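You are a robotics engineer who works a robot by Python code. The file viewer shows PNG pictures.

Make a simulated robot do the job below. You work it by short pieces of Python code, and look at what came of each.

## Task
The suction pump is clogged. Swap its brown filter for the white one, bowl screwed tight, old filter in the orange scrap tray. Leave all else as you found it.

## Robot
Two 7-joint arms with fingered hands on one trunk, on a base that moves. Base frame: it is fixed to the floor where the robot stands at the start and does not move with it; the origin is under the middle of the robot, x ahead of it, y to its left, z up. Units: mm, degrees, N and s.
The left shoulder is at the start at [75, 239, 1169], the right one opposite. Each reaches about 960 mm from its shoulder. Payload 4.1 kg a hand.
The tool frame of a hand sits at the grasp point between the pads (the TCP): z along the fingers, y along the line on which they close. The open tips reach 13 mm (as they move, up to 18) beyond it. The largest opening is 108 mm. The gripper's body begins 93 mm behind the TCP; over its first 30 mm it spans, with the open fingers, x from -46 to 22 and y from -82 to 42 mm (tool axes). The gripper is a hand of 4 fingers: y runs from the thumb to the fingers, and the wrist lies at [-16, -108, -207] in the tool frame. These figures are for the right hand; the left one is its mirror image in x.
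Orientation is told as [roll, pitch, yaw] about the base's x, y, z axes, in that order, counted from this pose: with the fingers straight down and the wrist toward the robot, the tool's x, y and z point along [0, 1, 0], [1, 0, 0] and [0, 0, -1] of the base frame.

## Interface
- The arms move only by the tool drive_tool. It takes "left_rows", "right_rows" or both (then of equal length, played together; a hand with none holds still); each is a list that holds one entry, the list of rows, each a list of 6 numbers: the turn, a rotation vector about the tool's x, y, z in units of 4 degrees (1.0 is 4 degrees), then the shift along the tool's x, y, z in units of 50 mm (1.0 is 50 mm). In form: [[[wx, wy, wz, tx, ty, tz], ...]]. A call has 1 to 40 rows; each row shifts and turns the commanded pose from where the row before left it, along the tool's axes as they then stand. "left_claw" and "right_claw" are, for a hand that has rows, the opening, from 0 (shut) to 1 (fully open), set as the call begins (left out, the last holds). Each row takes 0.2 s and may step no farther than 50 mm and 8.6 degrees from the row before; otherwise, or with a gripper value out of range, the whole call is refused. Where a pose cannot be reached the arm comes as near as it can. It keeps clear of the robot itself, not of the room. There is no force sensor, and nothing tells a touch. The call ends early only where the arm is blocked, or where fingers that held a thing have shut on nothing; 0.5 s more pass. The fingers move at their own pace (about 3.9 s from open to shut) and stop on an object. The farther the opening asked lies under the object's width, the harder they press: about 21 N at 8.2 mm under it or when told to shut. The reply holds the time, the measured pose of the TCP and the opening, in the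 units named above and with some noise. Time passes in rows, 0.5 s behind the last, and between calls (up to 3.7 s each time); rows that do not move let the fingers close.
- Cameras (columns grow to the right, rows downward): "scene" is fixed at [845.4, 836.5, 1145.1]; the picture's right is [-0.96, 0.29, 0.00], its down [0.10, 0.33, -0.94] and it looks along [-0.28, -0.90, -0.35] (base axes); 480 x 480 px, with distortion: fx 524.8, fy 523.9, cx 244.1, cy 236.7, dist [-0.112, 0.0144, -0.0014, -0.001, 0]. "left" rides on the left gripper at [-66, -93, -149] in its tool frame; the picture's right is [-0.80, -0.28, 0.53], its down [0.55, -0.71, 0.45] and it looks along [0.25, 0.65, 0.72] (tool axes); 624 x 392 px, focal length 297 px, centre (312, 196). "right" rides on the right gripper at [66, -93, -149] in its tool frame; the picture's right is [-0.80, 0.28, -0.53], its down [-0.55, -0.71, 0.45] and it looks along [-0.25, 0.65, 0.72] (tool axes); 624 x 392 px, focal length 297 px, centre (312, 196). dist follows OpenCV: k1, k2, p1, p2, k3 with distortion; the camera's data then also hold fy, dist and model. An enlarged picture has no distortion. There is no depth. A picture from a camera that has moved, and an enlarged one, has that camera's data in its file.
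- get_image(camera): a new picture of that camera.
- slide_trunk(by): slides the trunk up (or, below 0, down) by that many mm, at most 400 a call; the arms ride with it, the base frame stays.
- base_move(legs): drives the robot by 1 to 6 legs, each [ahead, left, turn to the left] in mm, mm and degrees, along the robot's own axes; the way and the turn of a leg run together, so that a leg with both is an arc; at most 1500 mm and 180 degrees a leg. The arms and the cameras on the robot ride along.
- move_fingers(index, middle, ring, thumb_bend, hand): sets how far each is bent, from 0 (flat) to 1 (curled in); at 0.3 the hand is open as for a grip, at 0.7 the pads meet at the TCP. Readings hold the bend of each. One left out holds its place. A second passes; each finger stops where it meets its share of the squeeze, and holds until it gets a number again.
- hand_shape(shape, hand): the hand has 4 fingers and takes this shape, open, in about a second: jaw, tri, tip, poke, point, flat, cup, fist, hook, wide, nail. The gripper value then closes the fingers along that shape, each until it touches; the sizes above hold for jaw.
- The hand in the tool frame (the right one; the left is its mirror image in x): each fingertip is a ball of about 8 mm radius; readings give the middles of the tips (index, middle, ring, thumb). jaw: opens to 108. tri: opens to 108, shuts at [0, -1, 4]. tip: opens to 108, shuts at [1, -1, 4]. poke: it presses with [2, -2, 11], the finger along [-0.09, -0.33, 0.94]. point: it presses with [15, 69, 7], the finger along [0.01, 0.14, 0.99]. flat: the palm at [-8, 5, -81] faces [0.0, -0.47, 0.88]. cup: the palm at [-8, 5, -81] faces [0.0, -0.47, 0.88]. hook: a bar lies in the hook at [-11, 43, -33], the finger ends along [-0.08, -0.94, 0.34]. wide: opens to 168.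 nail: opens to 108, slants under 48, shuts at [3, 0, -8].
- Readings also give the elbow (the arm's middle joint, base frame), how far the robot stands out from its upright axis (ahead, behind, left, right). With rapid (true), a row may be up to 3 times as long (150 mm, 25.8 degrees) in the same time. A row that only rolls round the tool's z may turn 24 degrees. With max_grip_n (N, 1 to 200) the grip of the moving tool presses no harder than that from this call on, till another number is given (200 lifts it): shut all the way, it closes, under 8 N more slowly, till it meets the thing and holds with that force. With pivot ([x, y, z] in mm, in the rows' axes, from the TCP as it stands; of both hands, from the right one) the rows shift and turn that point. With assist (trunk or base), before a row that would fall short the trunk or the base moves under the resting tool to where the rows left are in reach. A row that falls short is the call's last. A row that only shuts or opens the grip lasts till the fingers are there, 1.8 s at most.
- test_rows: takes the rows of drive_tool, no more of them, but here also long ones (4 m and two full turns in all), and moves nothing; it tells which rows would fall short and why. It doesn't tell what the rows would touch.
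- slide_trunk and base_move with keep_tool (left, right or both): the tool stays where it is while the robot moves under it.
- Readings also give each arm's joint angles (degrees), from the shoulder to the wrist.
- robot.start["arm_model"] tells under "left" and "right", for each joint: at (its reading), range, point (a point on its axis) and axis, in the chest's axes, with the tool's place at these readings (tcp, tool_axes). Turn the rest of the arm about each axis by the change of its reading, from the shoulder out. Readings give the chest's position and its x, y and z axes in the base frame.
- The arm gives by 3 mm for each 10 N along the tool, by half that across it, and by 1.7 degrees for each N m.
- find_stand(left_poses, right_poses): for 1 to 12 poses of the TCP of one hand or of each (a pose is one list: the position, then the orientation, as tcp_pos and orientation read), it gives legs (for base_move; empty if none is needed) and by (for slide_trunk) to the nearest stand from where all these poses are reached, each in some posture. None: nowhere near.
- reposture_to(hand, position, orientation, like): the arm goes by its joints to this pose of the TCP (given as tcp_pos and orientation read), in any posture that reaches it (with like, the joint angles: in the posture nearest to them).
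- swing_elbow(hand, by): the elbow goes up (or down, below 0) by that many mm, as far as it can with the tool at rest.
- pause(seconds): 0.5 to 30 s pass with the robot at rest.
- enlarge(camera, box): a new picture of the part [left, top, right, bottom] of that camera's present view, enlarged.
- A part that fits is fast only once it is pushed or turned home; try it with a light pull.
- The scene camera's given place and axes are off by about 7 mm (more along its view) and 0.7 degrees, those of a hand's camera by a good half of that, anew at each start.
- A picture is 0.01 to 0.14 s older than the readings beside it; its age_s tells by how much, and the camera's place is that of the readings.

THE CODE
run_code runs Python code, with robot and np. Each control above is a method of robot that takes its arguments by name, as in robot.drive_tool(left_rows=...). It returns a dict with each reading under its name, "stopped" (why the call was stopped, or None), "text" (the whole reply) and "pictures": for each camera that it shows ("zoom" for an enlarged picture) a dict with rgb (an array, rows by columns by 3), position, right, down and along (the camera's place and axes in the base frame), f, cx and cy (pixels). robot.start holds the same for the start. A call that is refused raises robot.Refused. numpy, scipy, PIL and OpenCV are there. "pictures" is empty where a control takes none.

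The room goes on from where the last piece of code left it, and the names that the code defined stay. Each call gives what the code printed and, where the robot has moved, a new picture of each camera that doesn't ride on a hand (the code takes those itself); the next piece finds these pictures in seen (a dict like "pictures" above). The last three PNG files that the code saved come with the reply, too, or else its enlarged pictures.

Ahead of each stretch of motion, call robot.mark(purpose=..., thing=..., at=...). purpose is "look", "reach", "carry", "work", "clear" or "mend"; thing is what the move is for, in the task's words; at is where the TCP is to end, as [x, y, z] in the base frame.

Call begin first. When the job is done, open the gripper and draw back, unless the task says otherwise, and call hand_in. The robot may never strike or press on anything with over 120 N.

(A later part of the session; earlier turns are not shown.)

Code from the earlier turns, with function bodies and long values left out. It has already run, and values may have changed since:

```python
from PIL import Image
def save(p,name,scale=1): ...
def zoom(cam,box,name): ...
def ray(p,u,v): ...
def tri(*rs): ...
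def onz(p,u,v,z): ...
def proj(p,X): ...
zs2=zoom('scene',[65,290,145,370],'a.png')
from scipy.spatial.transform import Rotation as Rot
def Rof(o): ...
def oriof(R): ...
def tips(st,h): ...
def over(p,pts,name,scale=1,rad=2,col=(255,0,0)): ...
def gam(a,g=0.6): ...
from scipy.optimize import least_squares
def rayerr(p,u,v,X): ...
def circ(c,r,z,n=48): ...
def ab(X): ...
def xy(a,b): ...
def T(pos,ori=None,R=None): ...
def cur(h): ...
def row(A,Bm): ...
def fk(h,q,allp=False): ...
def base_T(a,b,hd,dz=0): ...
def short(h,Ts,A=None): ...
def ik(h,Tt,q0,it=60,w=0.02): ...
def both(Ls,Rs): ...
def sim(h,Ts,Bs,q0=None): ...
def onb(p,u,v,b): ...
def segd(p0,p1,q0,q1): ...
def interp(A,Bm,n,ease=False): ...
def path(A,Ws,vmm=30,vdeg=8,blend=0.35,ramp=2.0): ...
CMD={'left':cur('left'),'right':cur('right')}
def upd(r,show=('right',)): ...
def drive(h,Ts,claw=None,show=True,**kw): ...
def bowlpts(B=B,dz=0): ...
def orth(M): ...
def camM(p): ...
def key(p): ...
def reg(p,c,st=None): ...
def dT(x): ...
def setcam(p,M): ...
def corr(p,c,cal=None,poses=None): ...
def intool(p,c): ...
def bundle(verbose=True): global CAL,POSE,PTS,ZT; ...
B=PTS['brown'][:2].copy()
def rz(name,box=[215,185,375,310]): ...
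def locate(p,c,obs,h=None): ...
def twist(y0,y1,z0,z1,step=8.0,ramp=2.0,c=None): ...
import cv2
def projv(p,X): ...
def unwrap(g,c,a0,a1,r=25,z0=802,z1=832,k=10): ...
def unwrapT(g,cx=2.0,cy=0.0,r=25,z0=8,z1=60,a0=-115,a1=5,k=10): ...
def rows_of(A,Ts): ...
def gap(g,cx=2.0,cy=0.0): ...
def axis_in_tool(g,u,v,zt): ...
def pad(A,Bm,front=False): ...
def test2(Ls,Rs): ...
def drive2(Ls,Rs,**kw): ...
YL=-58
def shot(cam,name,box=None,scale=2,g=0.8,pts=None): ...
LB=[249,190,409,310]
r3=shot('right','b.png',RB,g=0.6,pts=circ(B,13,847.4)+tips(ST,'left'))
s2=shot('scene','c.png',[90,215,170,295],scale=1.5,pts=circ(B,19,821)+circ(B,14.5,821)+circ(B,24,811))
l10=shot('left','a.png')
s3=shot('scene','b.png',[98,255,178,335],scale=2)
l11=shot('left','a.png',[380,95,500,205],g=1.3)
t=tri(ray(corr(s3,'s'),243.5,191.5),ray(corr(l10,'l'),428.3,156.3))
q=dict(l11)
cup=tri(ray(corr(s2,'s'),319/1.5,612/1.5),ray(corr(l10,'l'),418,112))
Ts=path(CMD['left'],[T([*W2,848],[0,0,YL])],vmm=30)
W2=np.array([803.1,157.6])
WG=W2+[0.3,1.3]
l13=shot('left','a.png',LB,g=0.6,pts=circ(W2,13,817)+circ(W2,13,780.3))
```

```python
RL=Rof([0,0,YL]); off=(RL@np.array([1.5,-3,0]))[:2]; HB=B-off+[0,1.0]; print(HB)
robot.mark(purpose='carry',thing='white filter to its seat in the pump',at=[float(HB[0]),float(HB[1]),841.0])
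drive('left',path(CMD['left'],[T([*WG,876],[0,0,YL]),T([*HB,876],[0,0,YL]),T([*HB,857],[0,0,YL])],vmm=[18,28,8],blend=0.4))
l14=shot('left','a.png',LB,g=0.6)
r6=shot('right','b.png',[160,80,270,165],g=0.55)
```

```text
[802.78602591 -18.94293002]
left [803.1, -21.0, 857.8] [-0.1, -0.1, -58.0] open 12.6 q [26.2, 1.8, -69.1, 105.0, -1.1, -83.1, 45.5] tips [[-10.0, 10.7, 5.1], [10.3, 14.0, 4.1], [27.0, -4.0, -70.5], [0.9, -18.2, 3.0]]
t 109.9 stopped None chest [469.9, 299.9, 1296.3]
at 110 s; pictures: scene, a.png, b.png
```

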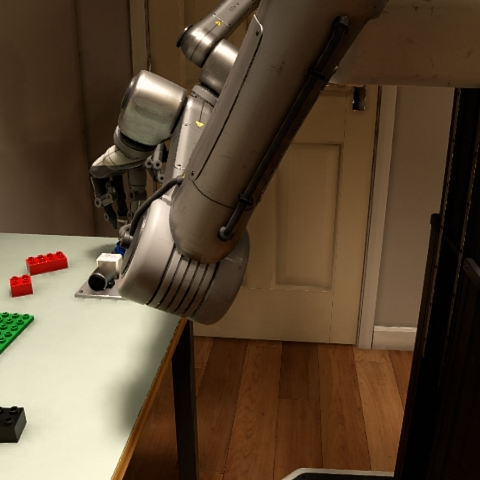

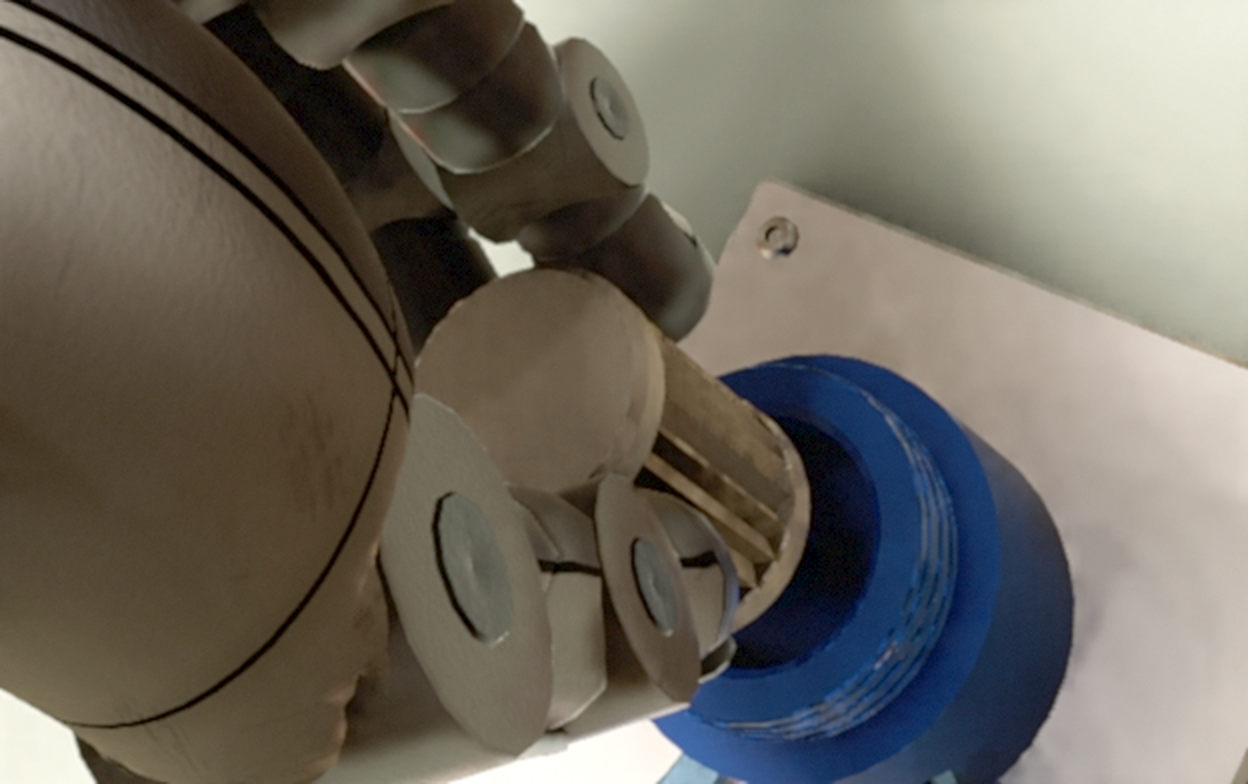

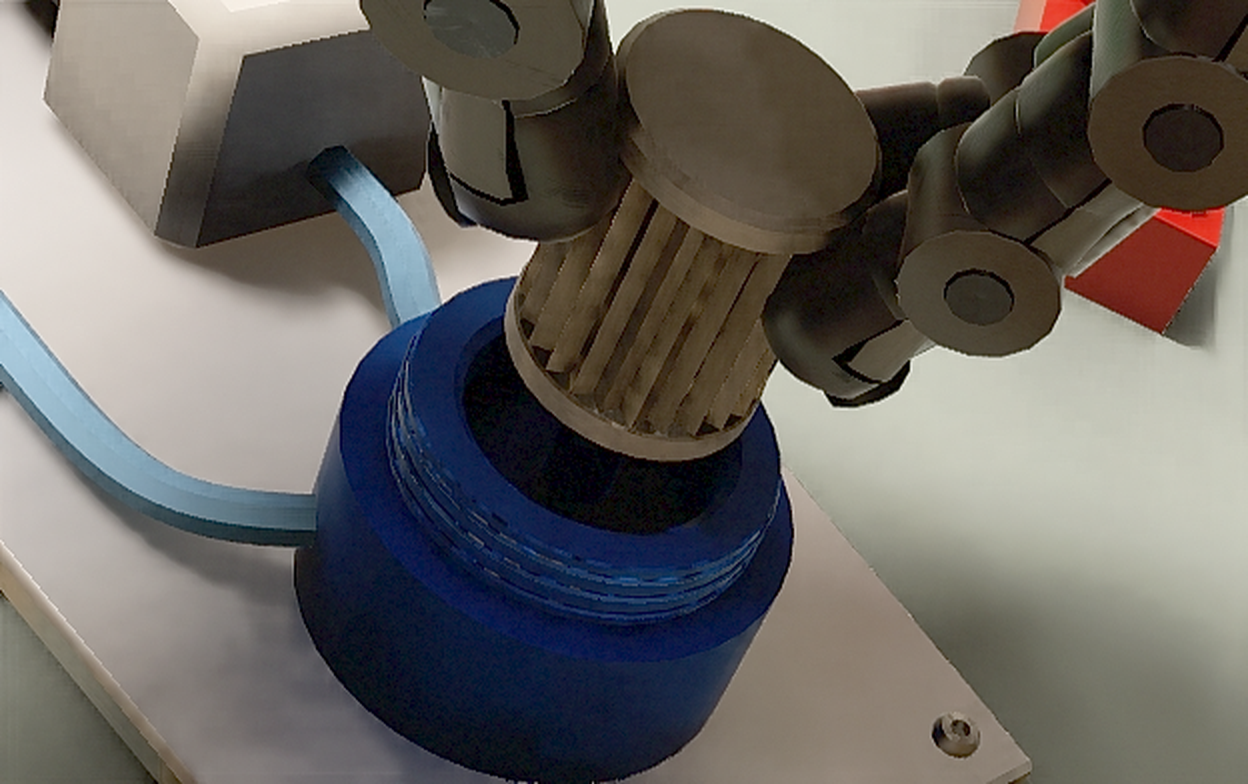

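```python
def cres(q,uvs,C,n,r):
    out=[]
    for u,v in uvs:
        o,d=ray(q,u/2,v/2); X=o+d*((C-o)@n)/(d@n); e=X-C; rr=np.linalg.norm(e); t=np.cross(n,e/rr); m=np.cross(t,d); m/=np.linalg.norm(m)
        out.append((rr-r)*abs(m@e/rr))
    return np.array(out)
EZ=np.array([0,0,1.])
def fitcam(p,c,sh,bo,pts):
    q0=corr(p,c)
    def mk(x): q=dict(q0); q['position']=q0['position']+x; return q
    def f(x):
        q=mk(x); return np.concatenate([cres(q,sh,np.r_[B,811],EZ,23.5)/.15,cres(q,bo,np.r_[B,786.2],EZ,23.5)/.2]+[rayerr(q,u/2,v/2,X)/.3 for X,u,v in pts]+[x/1.5])
    s=least_squares(f,np.zeros(3)); print(c,'cam shift',s.x.round(2),'rms',np.sqrt((s.fun**2).mean()).round(2)); return mk(s.x)
def circ3(C,n,r,k=60):
    a=np.cross(n,[1,0,0]); a/=np.linalg.norm(a); b=np.cross(n,a); return [C+r*(a*np.cos(t)+b*np.sin(t)) for t in np.linspace(0,2*np.pi,k,endpoint=False)]
qr=fitcam(r6,'r',[(339,440),(375,345),(410,320),(365,515),(450,605),(560,651),(660,661),(740,632),(785,570),(793,520)],[(294,575),(320,655),(400,732),(500,776),(620,778)],[(PTS['screwB'],958,733)])
ql=fitcam(l14,'l',[(820,354),(890,371),(950,417),(990,485),(1001,560),(985,650),(940,730),(655,720)],[(1073,600),(1055,690),(1050,510)],[(PTS['screwB'],776,234)])
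def fitfil(obs,x0):
    def un(x): n=np.array([x[3],x[4],1.]); return x[:3],n/np.linalg.norm(n)
    def f(x):
        C,n=un(x); return np.concatenate([np.r_[cres(q,bo,C,n,13),cres(q,to,C+36.5*n,n,13)]/.15 for q,bo,to in obs]+[[(x[2]-x0[2])/1.0]])
    s=least_squares(f,np.r_[x0,0,0]); C,n=un(s.x); sd=np.sqrt(np.diag(np.linalg.inv(s.jac.T@s.jac)))
    print('bottom',C.round(2),'off',(C[:2]-B).round(2),'tilt',np.degrees(n[:2]).round(1),'top',(C+36.5*n).round(2),'rms',np.sqrt((s.fun**2).mean()).round(2),'sd',sd[:3].round(2)); return C,n
C,n=fitfil([(qr,[(503,325),(520,375),(560,420),(620,452),(680,462),(735,440)],[(690,8),(760,22),(830,66),(868,120),(878,160),(640,25)]),(ql,[(810,505),(800,455),(795,570),(765,612),(737,632)],[(555,268),(490,281),(435,328),(416,365)])],[*B,827.6])
def ov(q,name,C,n,g=.6):
    q=dict(q); q['rgb']=gam(q['rgb'],g); over(q,circ(B,23.5,811)+circ(B,13.7,820)+circ3(C,n,13)+circ3(C+36.5*n,n,13),name,2,1)
ov(qr,'a.png',C,n); ov(ql,'b.png',C,n)
```

```text
r cam shift [0.75 1.72 0.65] rms 1.33
l cam shift [ 1.53  0.85 -0.38] rms 2.13
bottom [806.07 -16.42 827.87] off [3.6  0.18] tilt [-2.6 -2.2] top [804.4  -17.83 864.3 ] rms 1.58 sd [0.14 0.09 0.2 ]
at 110 s; pictures: a.png, b.png
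```

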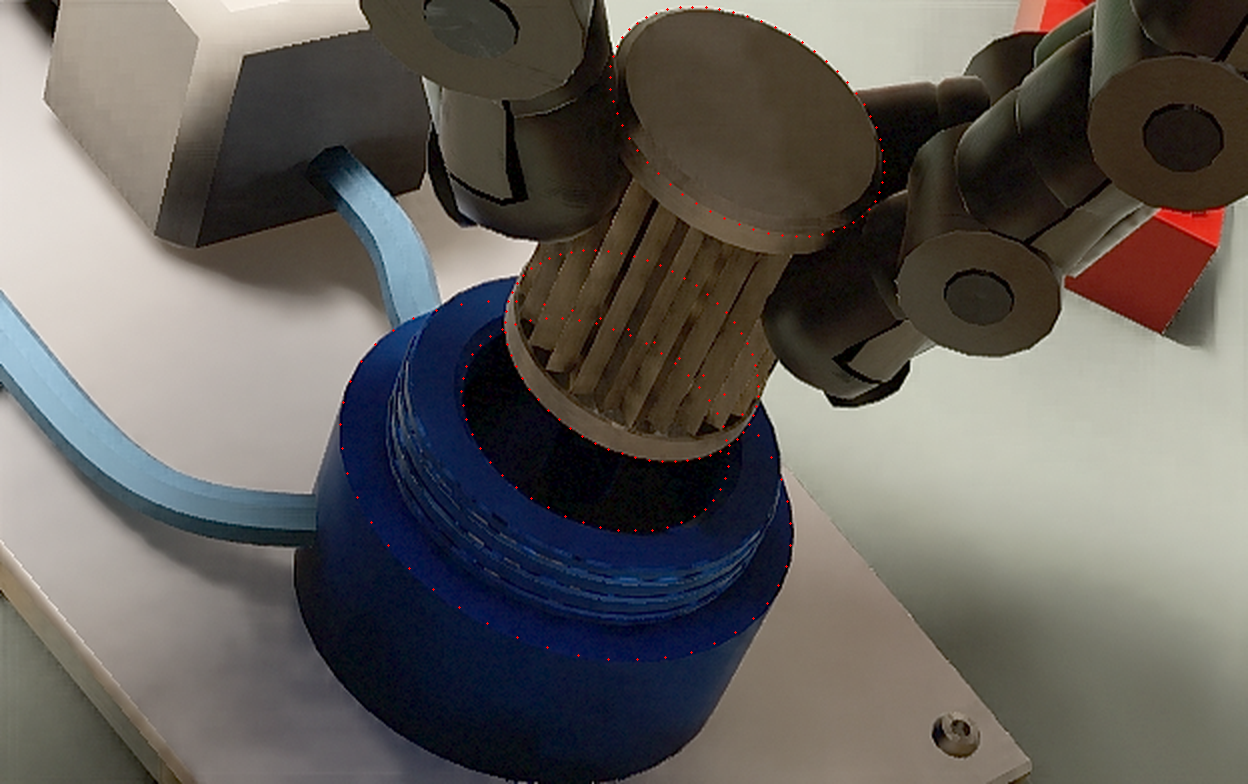

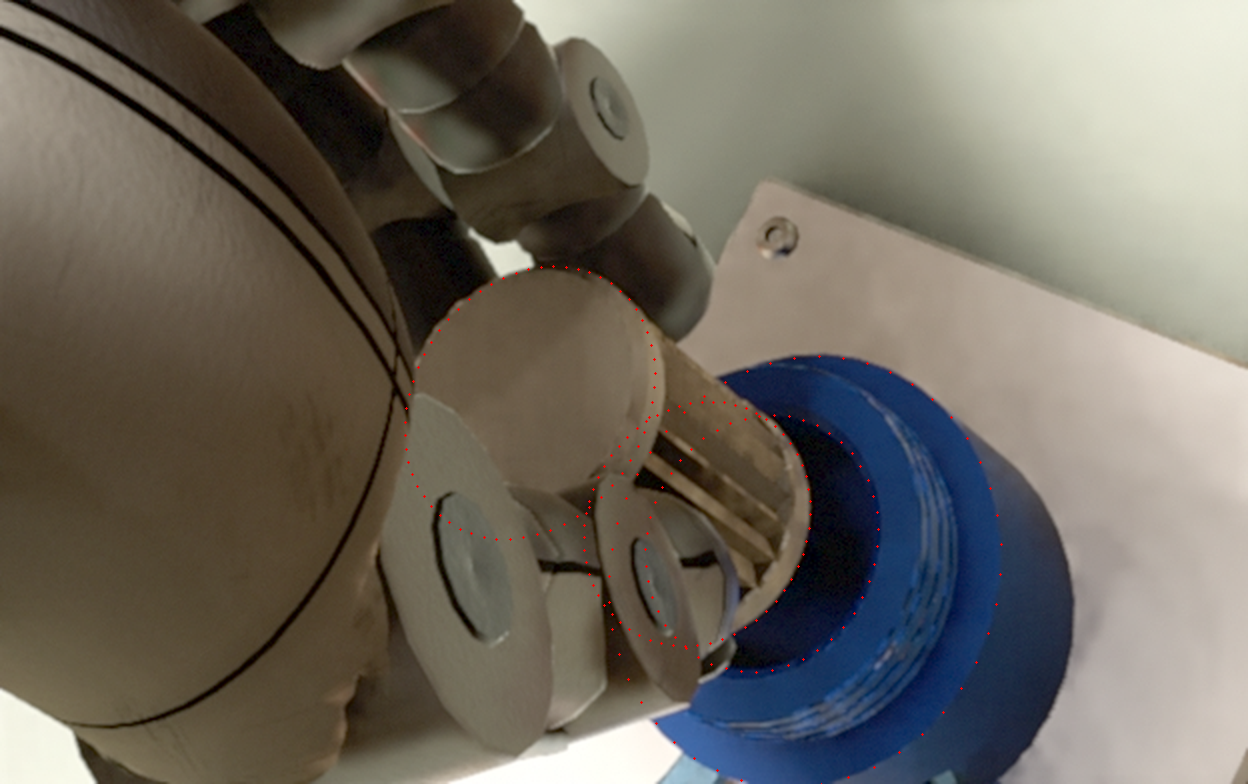

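```python
SO=[(corr(zs2,'s'),[(373,680),(420,710),(480,714),(560,693),(614,645)],[(339,378),(400,310),(490,294),(560,308),(589,345),(420,419),(520,403)]),
(corr(s3,'s'),[(398,670),(440,698),(490,705),(570,690),(614,650)],[(376,392),(430,345),(505,332),(570,345),(597,375),(460,431),(550,416)]),
(corr(l11,'l'),[(500,665),(550,707),(610,720),(690,690),(738,620)],[(398,460),(450,368),(565,326),(650,355),(676,410),(510,551),(620,512)]),
(corr(l13,'l'),[(819,505),(810,460),(803,570),(770,612),(740,632)],[(550,272),(490,284),(435,330),(643,385),(625,455)])]
for q,bo,to in SO:
    f=lambda x:np.r_[cres(q,bo,np.r_[x[:2],780.2],EZ,x[2]),cres(q,to,np.r_[x[:2],780.2+x[3]],EZ,x[2])]
    c0=onz(q,*(np.mean(to,0)/2),816)[:2]
    s=least_squares(f,[*c0,13,36]); print(s.x.round(2),np.abs(s.fun).max().round(2))
def fitfil(obs,x0,r=12.9,L=35.0):
    def un(x): n=np.array([x[3],x[4],1.]); return x[:3],n/np.linalg.norm(n)
    def f(x):
        C,n=un(x); return np.concatenate([np.r_[cres(q,bo,C,n,r),cres(q,to,C+L*n,n,r)]/.15 for q,bo,to in obs]+[[(x[2]-x0[2])/1.0]])
    s=least_squares(f,np.r_[x0,0,0]); C,n=un(s.x)
    print('bottom',C.round(2),'off',(C[:2]-B).round(2),'tilt',np.degrees(n[:2]).round(1),'top',(C+L*n).round(2),'rms',np.sqrt((s.fun**2).mean()).round(2)); return C,n
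ob=[(qr,[(503,325),(520,375),(560,420),(620,452),(680,462),(735,440)],[(690,8),(760,22),(830,66),(868,120),(878,160),(640,25)]),(ql,[(810,505),(800,455),(795,570),(765,612),(737,632)],[(555,268),(490,281),(435,328),(416,365),(647,385)])]
for r_,L_ in [(13,36),(13,35),(12.8,35.5),(12.8,35),(12.6,35.5)]: print(r_,L_,end=' '); fitfil(ob,[*B,827.6],r_,L_)
```

```text
[856.81 238.73  13.29  36.78] 0.24
[803.47 155.95  13.2   36.98] 0.2
[803.96 156.99  13.17  36.03] 0.29
[804.12 160.39  13.21  37.07] 0.14
13 36 bottom [805.8  -16.42 828.  ] off [3.33 0.18] tilt [-1.1 -2.2] top [805.11 -17.8  863.97] rms 1.55
13 35 bottom [805.12 -16.43 828.89] off [2.65 0.18] tilt [ 0.2 -2.4] top [805.24 -17.88 863.86] rms 1.93
12.8 35.5 bottom [804.93 -16.46 828.84] off [2.46 0.15] tilt [-0.  -2.3] top [804.92 -17.91 864.31] rms 1.88
12.8 35 bottom [804.59 -16.46 829.3 ] off [2.12 0.14] tilt [ 0.6 -2.4] top [804.96 -17.94 864.27] rms 2.28
12.6 35.5 bottom [804.4  -16.49 829.24] off [1.93 0.11] tilt [ 0.4 -2.4] top [804.65 -17.97 864.71] rms 2.31
at 110 s; pictures: none, as the robot has not moved
```

```python
C,n=fitfil(ob,[*B,827.6],13.2,36.8)
def align(h,C,n,Cgoal,frac=1.0):
    ax=np.cross(n,EZ); Rr=Rot.from_rotvec(ax/np.linalg.norm(ax)*np.arcsin(np.linalg.norm(ax))*frac).as_matrix()
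    D=np.eye(4); D[:3,:3]=Rr; D[:3,3]=np.array(Cgoal)-Rr@C
    return D@CMD[h]
G=align('left',C,n,[*B,823.0],0.9); print(G[:3,3],oriof(G[:3,:3]))
drive('left',interp(CMD['left'],G,3,True))
l15=shot('left','a.png',LB,g=0.6)
r7=shot('right','b.png',[160,80,270,165],g=0.55)
```

```text
bottom [806.85 -16.4  826.94] off [4.38 0.21] tilt [-2.6 -2. ] top [805.21 -17.65 863.69] rms 2.18
[799.61153679 -18.22309817 853.25914313] [ -2.88137571  -0.27533701 -57.99307525]
left [800.2, -17.2, 854.4] [-2.8, -0.3, -58.1] open 11.9 q [25.6, 3.0, -68.9, 105.8, 0.3, -80.8, 46.4] tips [[-10.0, 10.7, 5.1], [10.3, 14.0, 4.1], [27.0, -4.0, -70.5], [0.9, -18.2, 3.0]]
t 111.0 stopped None chest [469.8, 300.1, 1296.8]
at 111 s; pictures: scene, a.png, b.png
```

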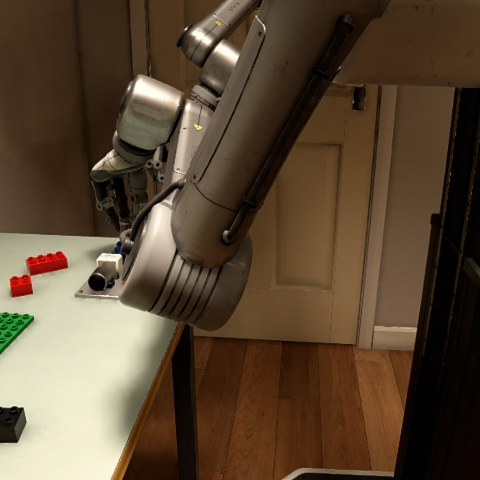

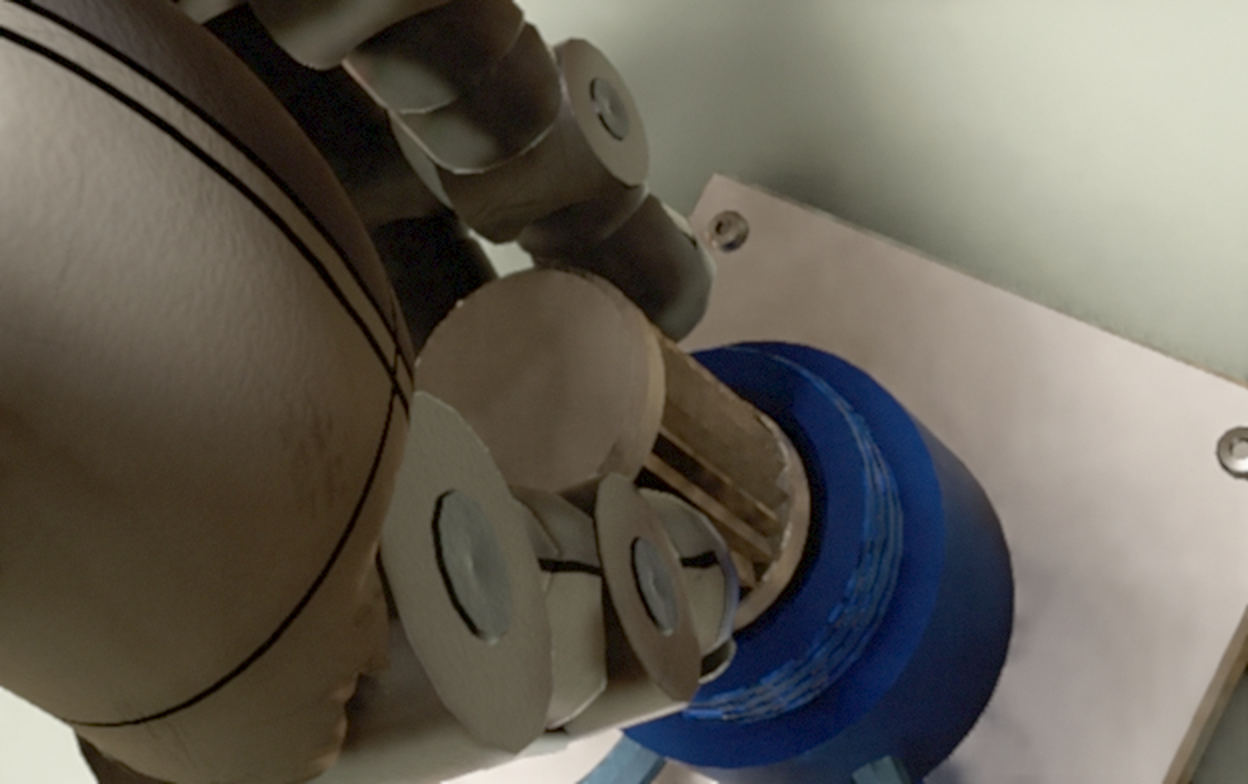

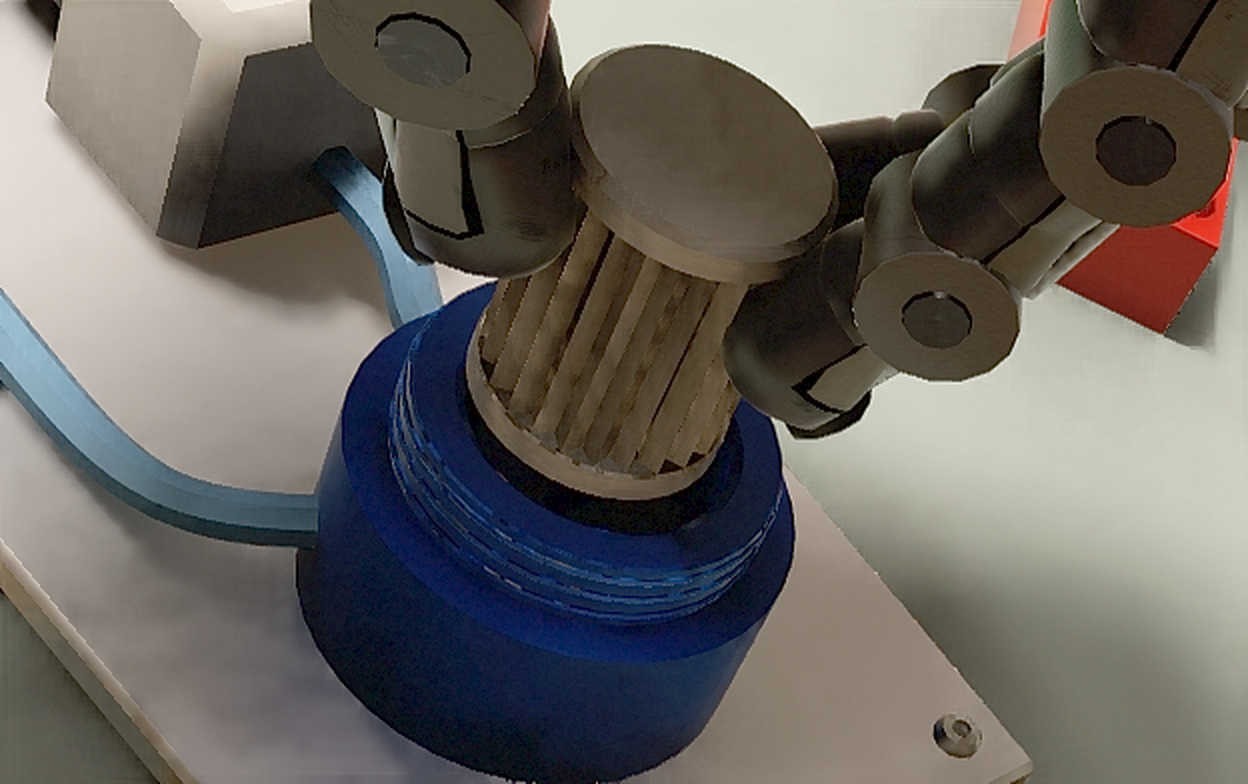

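```python
RSH=[(339,440),(375,345),(410,320),(365,515),(450,605),(560,651),(660,661),(740,632),(785,570),(793,520)]; RBO=[(294,575),(320,655),(400,732),(500,776),(620,778)]
sh=lambda P,d:[(u+d[0],v+d[1]) for u,v in P]
qr=fitcam(r7,'r',sh(RSH,(2,1)),sh(RBO,(2,1)),[(PTS['screwB'],959,734)])
ql=fitcam(l15,'l',[(765,341),(840,360),(900,410),(935,470),(943,540),(925,635),(870,720),(780,765),(690,765),(625,735)],[(1014,595),(995,685),(990,495),(925,775)],[(PTS['screwB'],727,228)])
LF=([(810,505),(800,455),(795,570),(765,612),(737,632)],[(555,268),(490,281),(435,328),(416,365),(647,385)])
ob=[(qr,[(466,365),(484,415),(525,460),(580,489),(635,499),(695,479)],[(650,44),(720,60),(785,103),(825,155),(836,198),(600,58)]),(ql,*LF)]
C,n=fitfil(ob,[*B,823.5],13.2,36.8); fitfil(ob,[*B,823.5],13.0,36.5)
ov(qr,'a.png',C,n); ov(ql,'b.png',C,n)
```

```text
r cam shift [1.31 1.58 0.47] rms 1.37
l cam shift [ 1.34 -0.78 -0.77] rms 1.69
bottom [802.19 -15.48 823.58] off [-0.28  1.12] tilt [-1.1 -0.1] top [801.51 -15.58 860.38] rms 2.66
bottom [801.52 -15.47 824.18] off [-0.95  1.14] tilt [-0.2 -0.4] top [801.37 -15.73 860.68] rms 1.88
at 111 s; pictures: a.png, b.png
```

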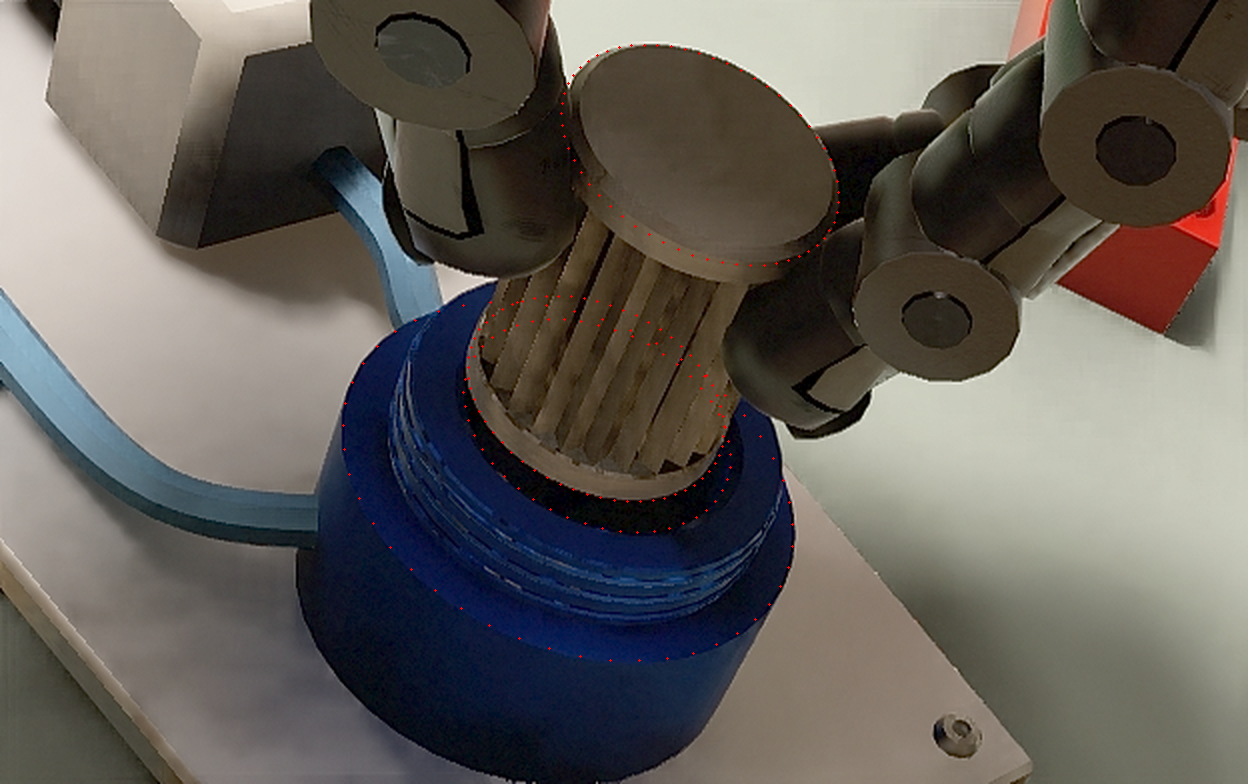

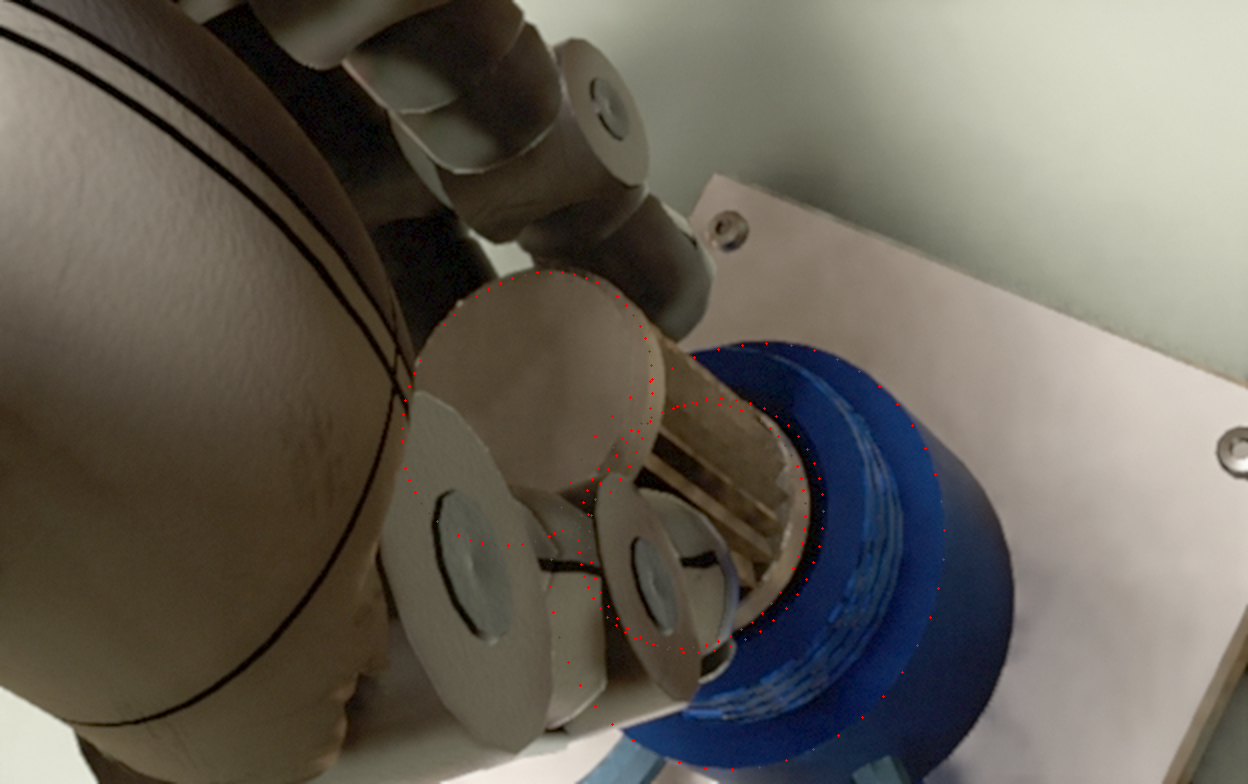

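```python
def shifted(h,d):
    M=CMD[h].copy(); M[:3,3]+=d; return M
robot.mark(purpose='work',thing='white filter (push onto its spigot)',at=[800.5,-18.0,838.0])
Ts=[shifted('left',[0.5,-1.0,-z]) for z in (0.8,2.5,4.5,6.5,8.5,10.5,12.8)]
drive('left',Ts)
l16=shot('left','a.png',LB,g=0.6)
r8=shot('right','b.png',[160,80,270,165],g=0.55)
qr=fitcam(r8,'r',sh(RSH,(2,1)),sh(RBO,(2,1)),[(PTS['screwB'],959,734)])
q=dict(qr); q['rgb']=gam(q['rgb'],.55); over(q,circ(B,13,847.4)+circ(B,23.5,811),'b.png',2,1); print(CMD['left'][:3,3])
```

```text
left [800.7, -19.9, 840.8] [-2.7, -0.3, -58.1] open 12.5 q [25.0, 3.0, -69.4, 103.8, -0.3, -78.8, 46.6] tips [[-11.0, 10.1, 4.6], [9.4, 14.2, 3.8], [27.0, -4.0, -70.5], [0.9, -18.2, 3.0]]
t 112.9 stopped None chest [470.1, 300.2, 1296.8]
r cam shift [0.71 1.81 0.57] rms 1.36
[800.11153679 -19.22309817 840.45914313]
at 113 s; pictures: scene, a.png, b.png
```

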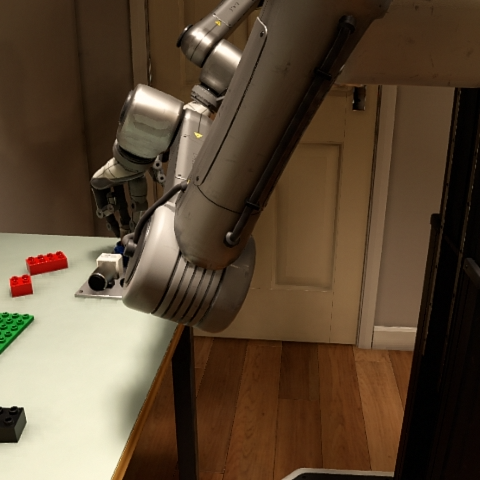

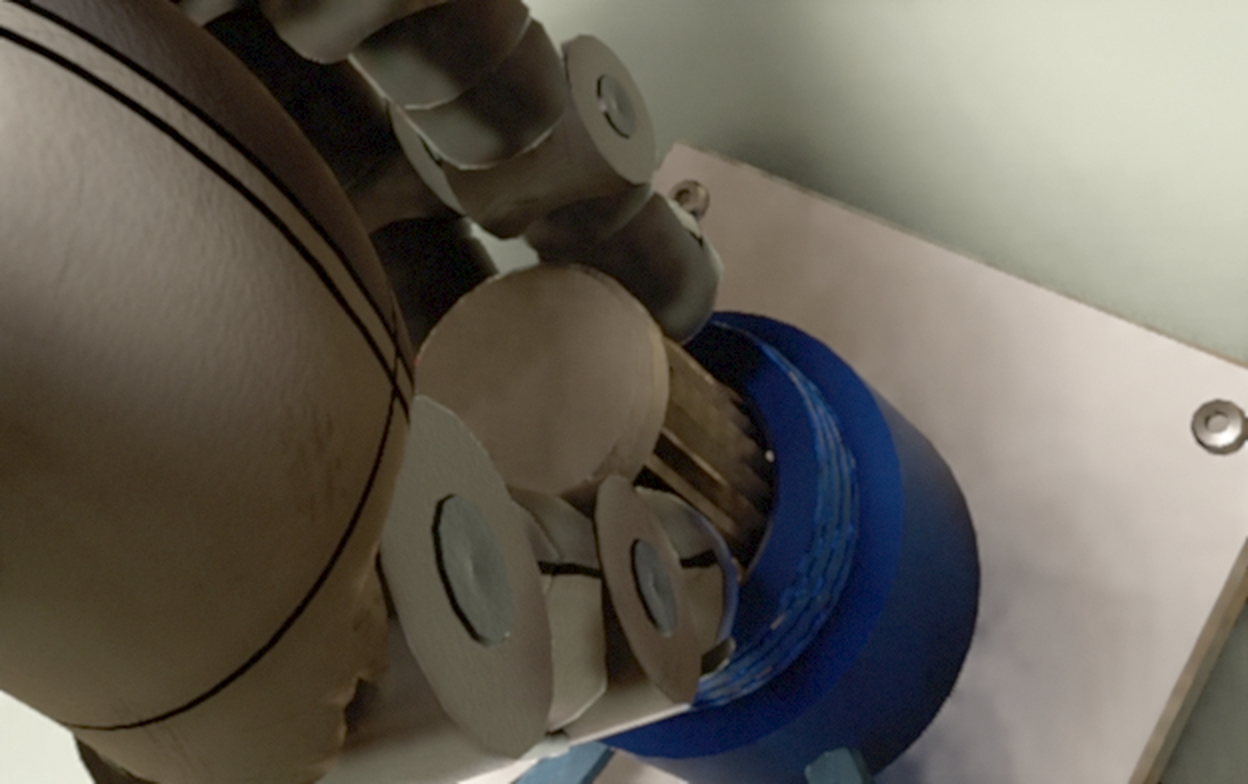

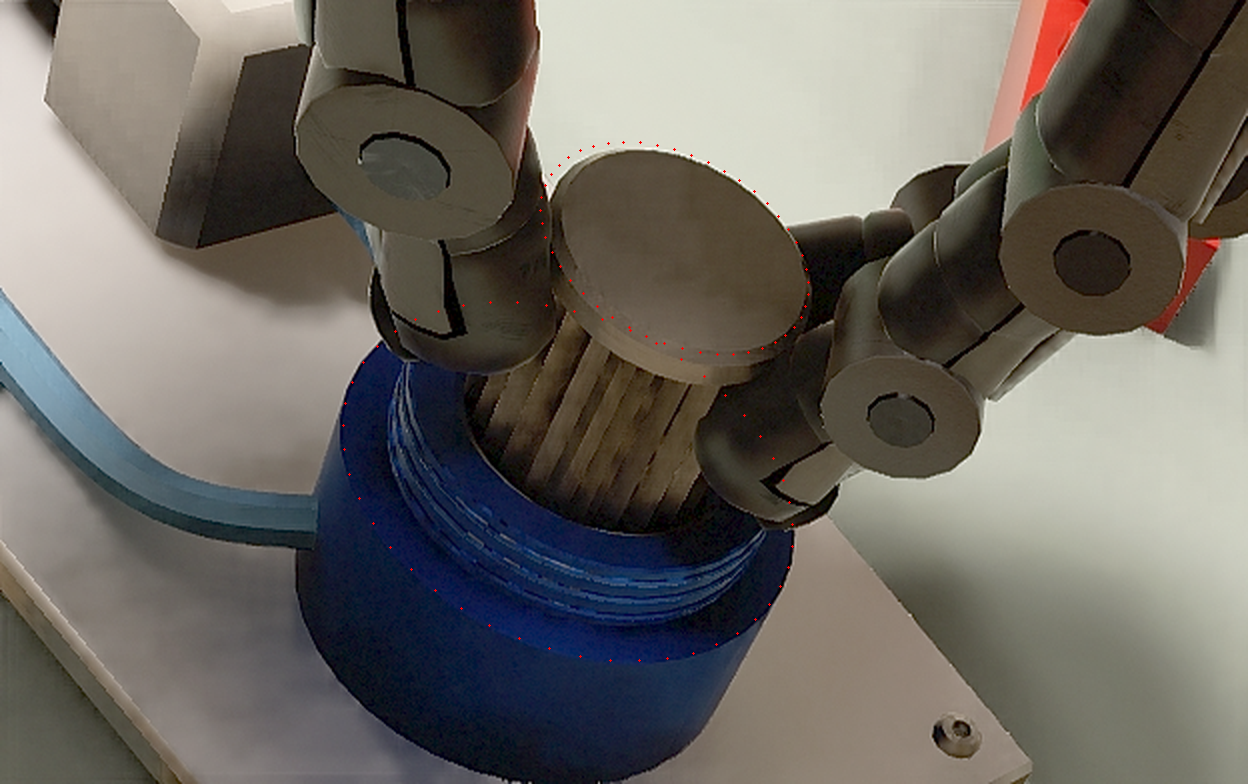

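```python
drive('left',[shifted('left',[0,0,-z]) for z in (1.5,3,4.5)])
r9=shot('right','a.png',[160,80,270,165],g=0.55)
l17=shot('left','c.png',LB,g=0.6)
def track(p0,p1,box):
    x0,y0,x1,y1=[v//2 for v in box]
    a=cv2.cvtColor(gam(p0['rgb'],.5),cv2.COLOR_RGB2GRAY).astype(np.float32); b=cv2.cvtColor(gam(p1['rgb'],.5),cv2.COLOR_RGB2GRAY).astype(np.float32)
    m=cv2.matchTemplate(b,a[y0:y1,x0:x1],cv2.TM_CCOEFF_NORMED); j,i=np.unravel_index(m.argmax(),m.shape)
    sp=lambda l,c,r:0.5*(l-r)/(l-2*c+r)
    return np.round([2*(i+sp(*m[j,i-1:i+2])-x0),2*(j+sp(*m[j-1:j+2,i])-y0),m.max()],2)
FT=(570,135,790,260); HS=(280,560,820,760)
print('filter',track(r8,r9,FT),'housing',track(r8,r9,HS),'thumb',track(r8,r9,(300,90,520,240)))
```

```text
left [800.2, -19.4, 838.9] [-2.8, -0.4, -58.2] open 12.0 q [24.9, 3.1, -69.4, 103.6, -0.5, -78.3, 46.6] tips [[-10.5, 9.7, 5.8], [9.4, 14.2, 3.8], [27.0, -4.0, -70.5], [0.9, -18.2, 3.0]]
t 114.0 stopped None chest [469.9, 300.3, 1297.1]
filter [-2.11  0.2   0.99] housing [2.29 0.48 0.98] thumb [1.34 7.62 0.85]
at 114 s; pictures: scene, a.png, c.png
```

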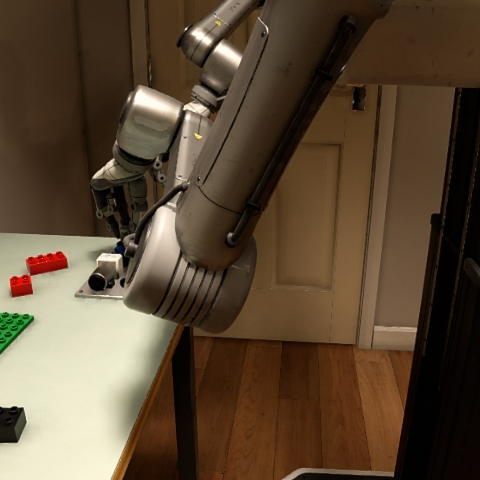

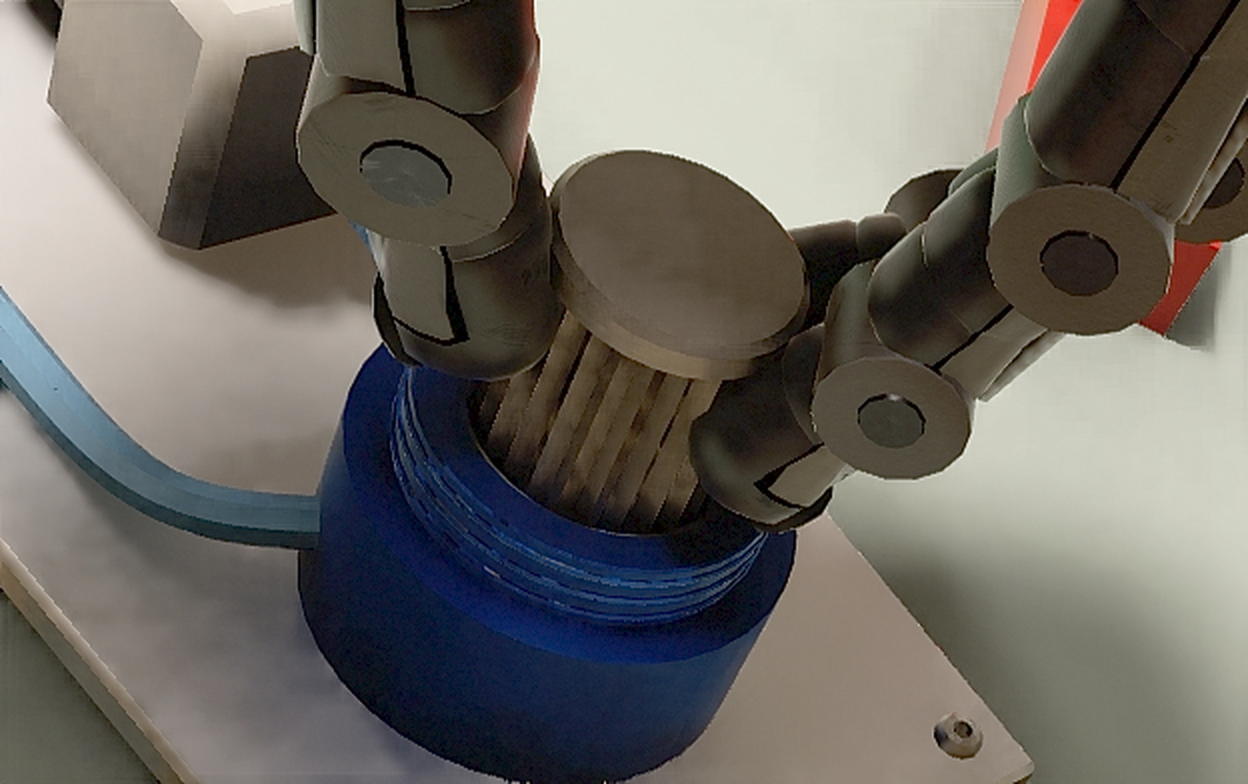

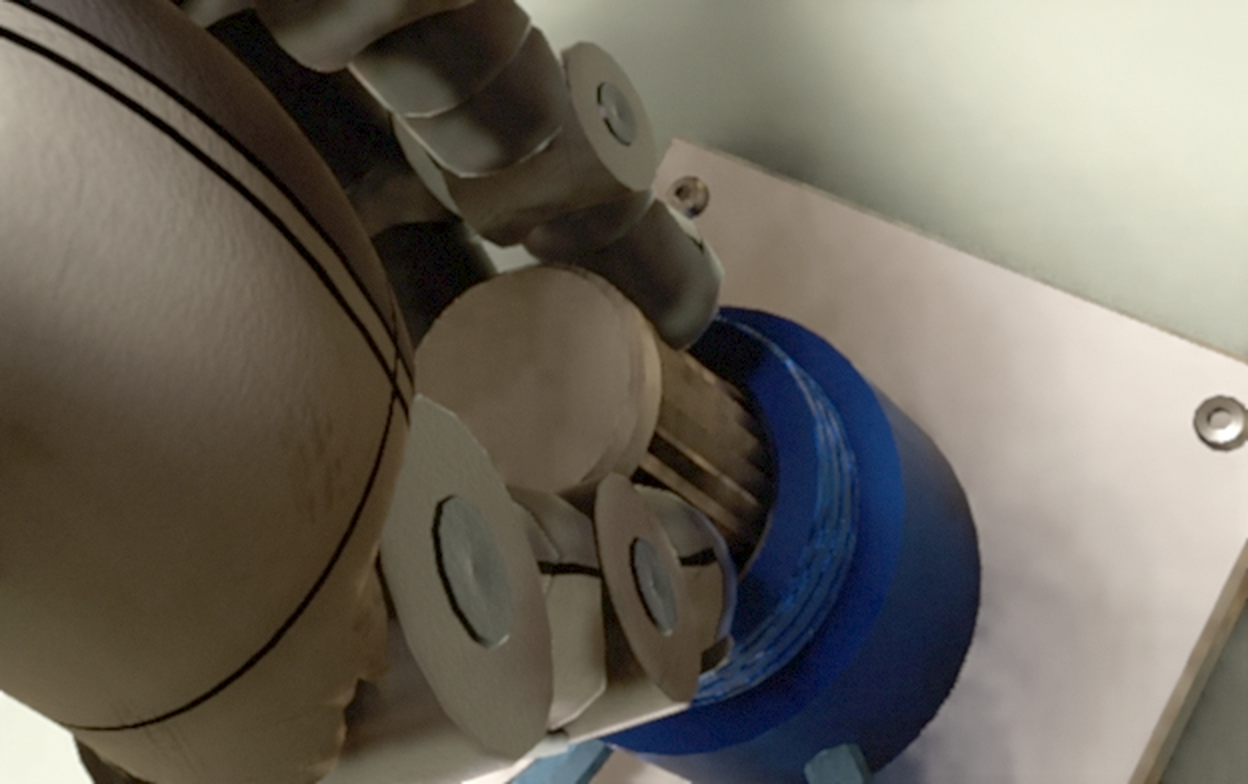

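```python
def rewarp(p,ref):
    s=ref['f']/p['f']; M=np.array([[s,0,ref['cx']-s*p['cx']+0.5*s-0.5],[0,s,ref['cy']-s*p['cy']+0.5*s-0.5]])
    q=dict(ref); q['rgb']=cv2.warpAffine(p['rgb'],M,(624,392),flags=cv2.INTER_CUBIC); return q
r3w=rewarp(r3,r9); print('housing',track(r3w,r9,HS),'filter',track(r3w,r9,FT))
a=gam(r3w['rgb'],.5)[40:392,130:440]; b=gam(r9['rgb'],.5)[40:392,130:440]
Image.fromarray(np.hstack([a,b])).resize((1240,704),Image.LANCZOS).save('a.png')
```

```text
housing [2.36 1.78 0.98] filter [3.88 4.59 0.91]
at 114 s; pictures: a.png
```

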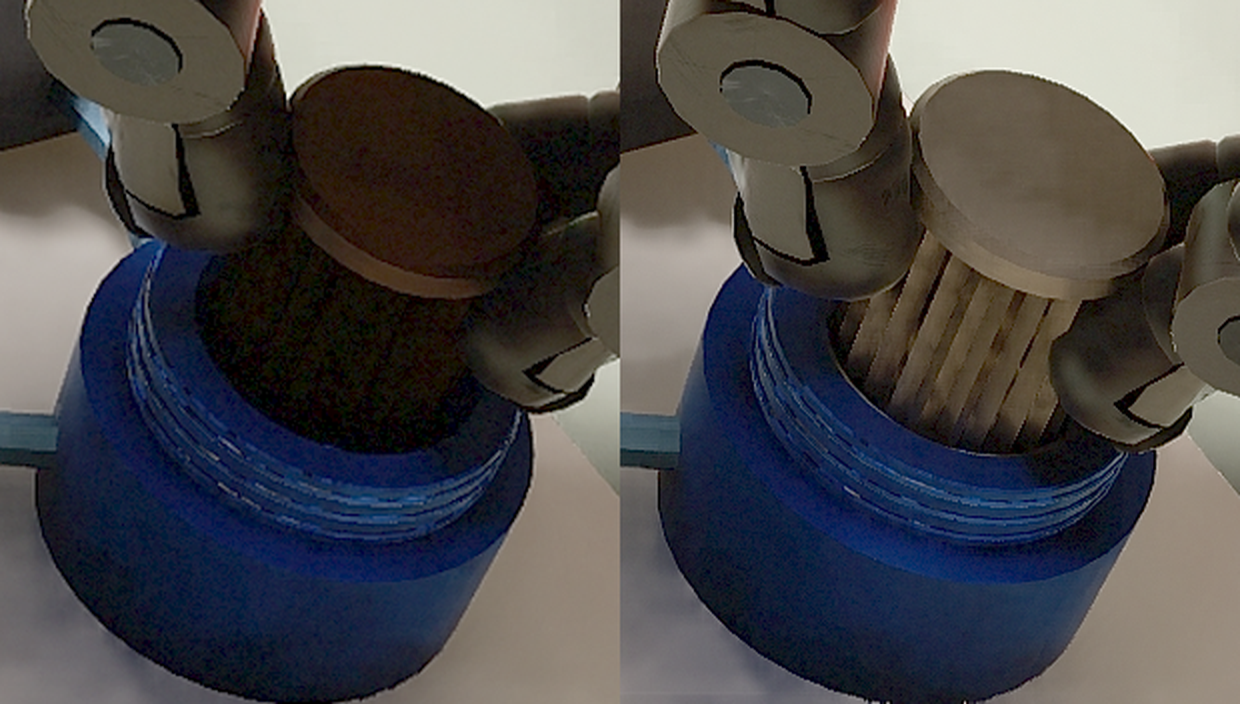

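```python
robot.mark(purpose='work',thing='white filter (light pull to check its seat)',at=[800.5,-19.0,842.0])
drive('left',[shifted('left',[0,0,z]) for z in (2.2,4.4,5.8)])
r10=shot('right','a.png',[160,80,270,165],g=0.55)
print(CMD['left'][:3,3],'filter',track(r9,r10,FT),'housing',track(r9,r10,HS),'thumb',track(r9,r10,(300,90,520,240)))
```

```text
left [799.7, -18.1, 843.6] [-2.7, -0.3, -58.1] open 11.6 q [25.0, 3.0, -69.2, 104.3, -0.3, -79.2, 46.4] tips [[-11.5, 9.6, 4.9], [10.3, 14.1, 3.4], [27.0, -4.0, -70.5], [0.9, -18.2, 3.0]]
t 115.1 stopped None chest [469.6, 301.1, 1298.3]
[800.11153679 -19.22309817 841.75914313] filter [  3.21 -25.9    0.99] housing [-3.22 -0.14  0.98] thumb [  3.69 -34.46   0.75]
at 115 s; pictures: scene, a.png
```

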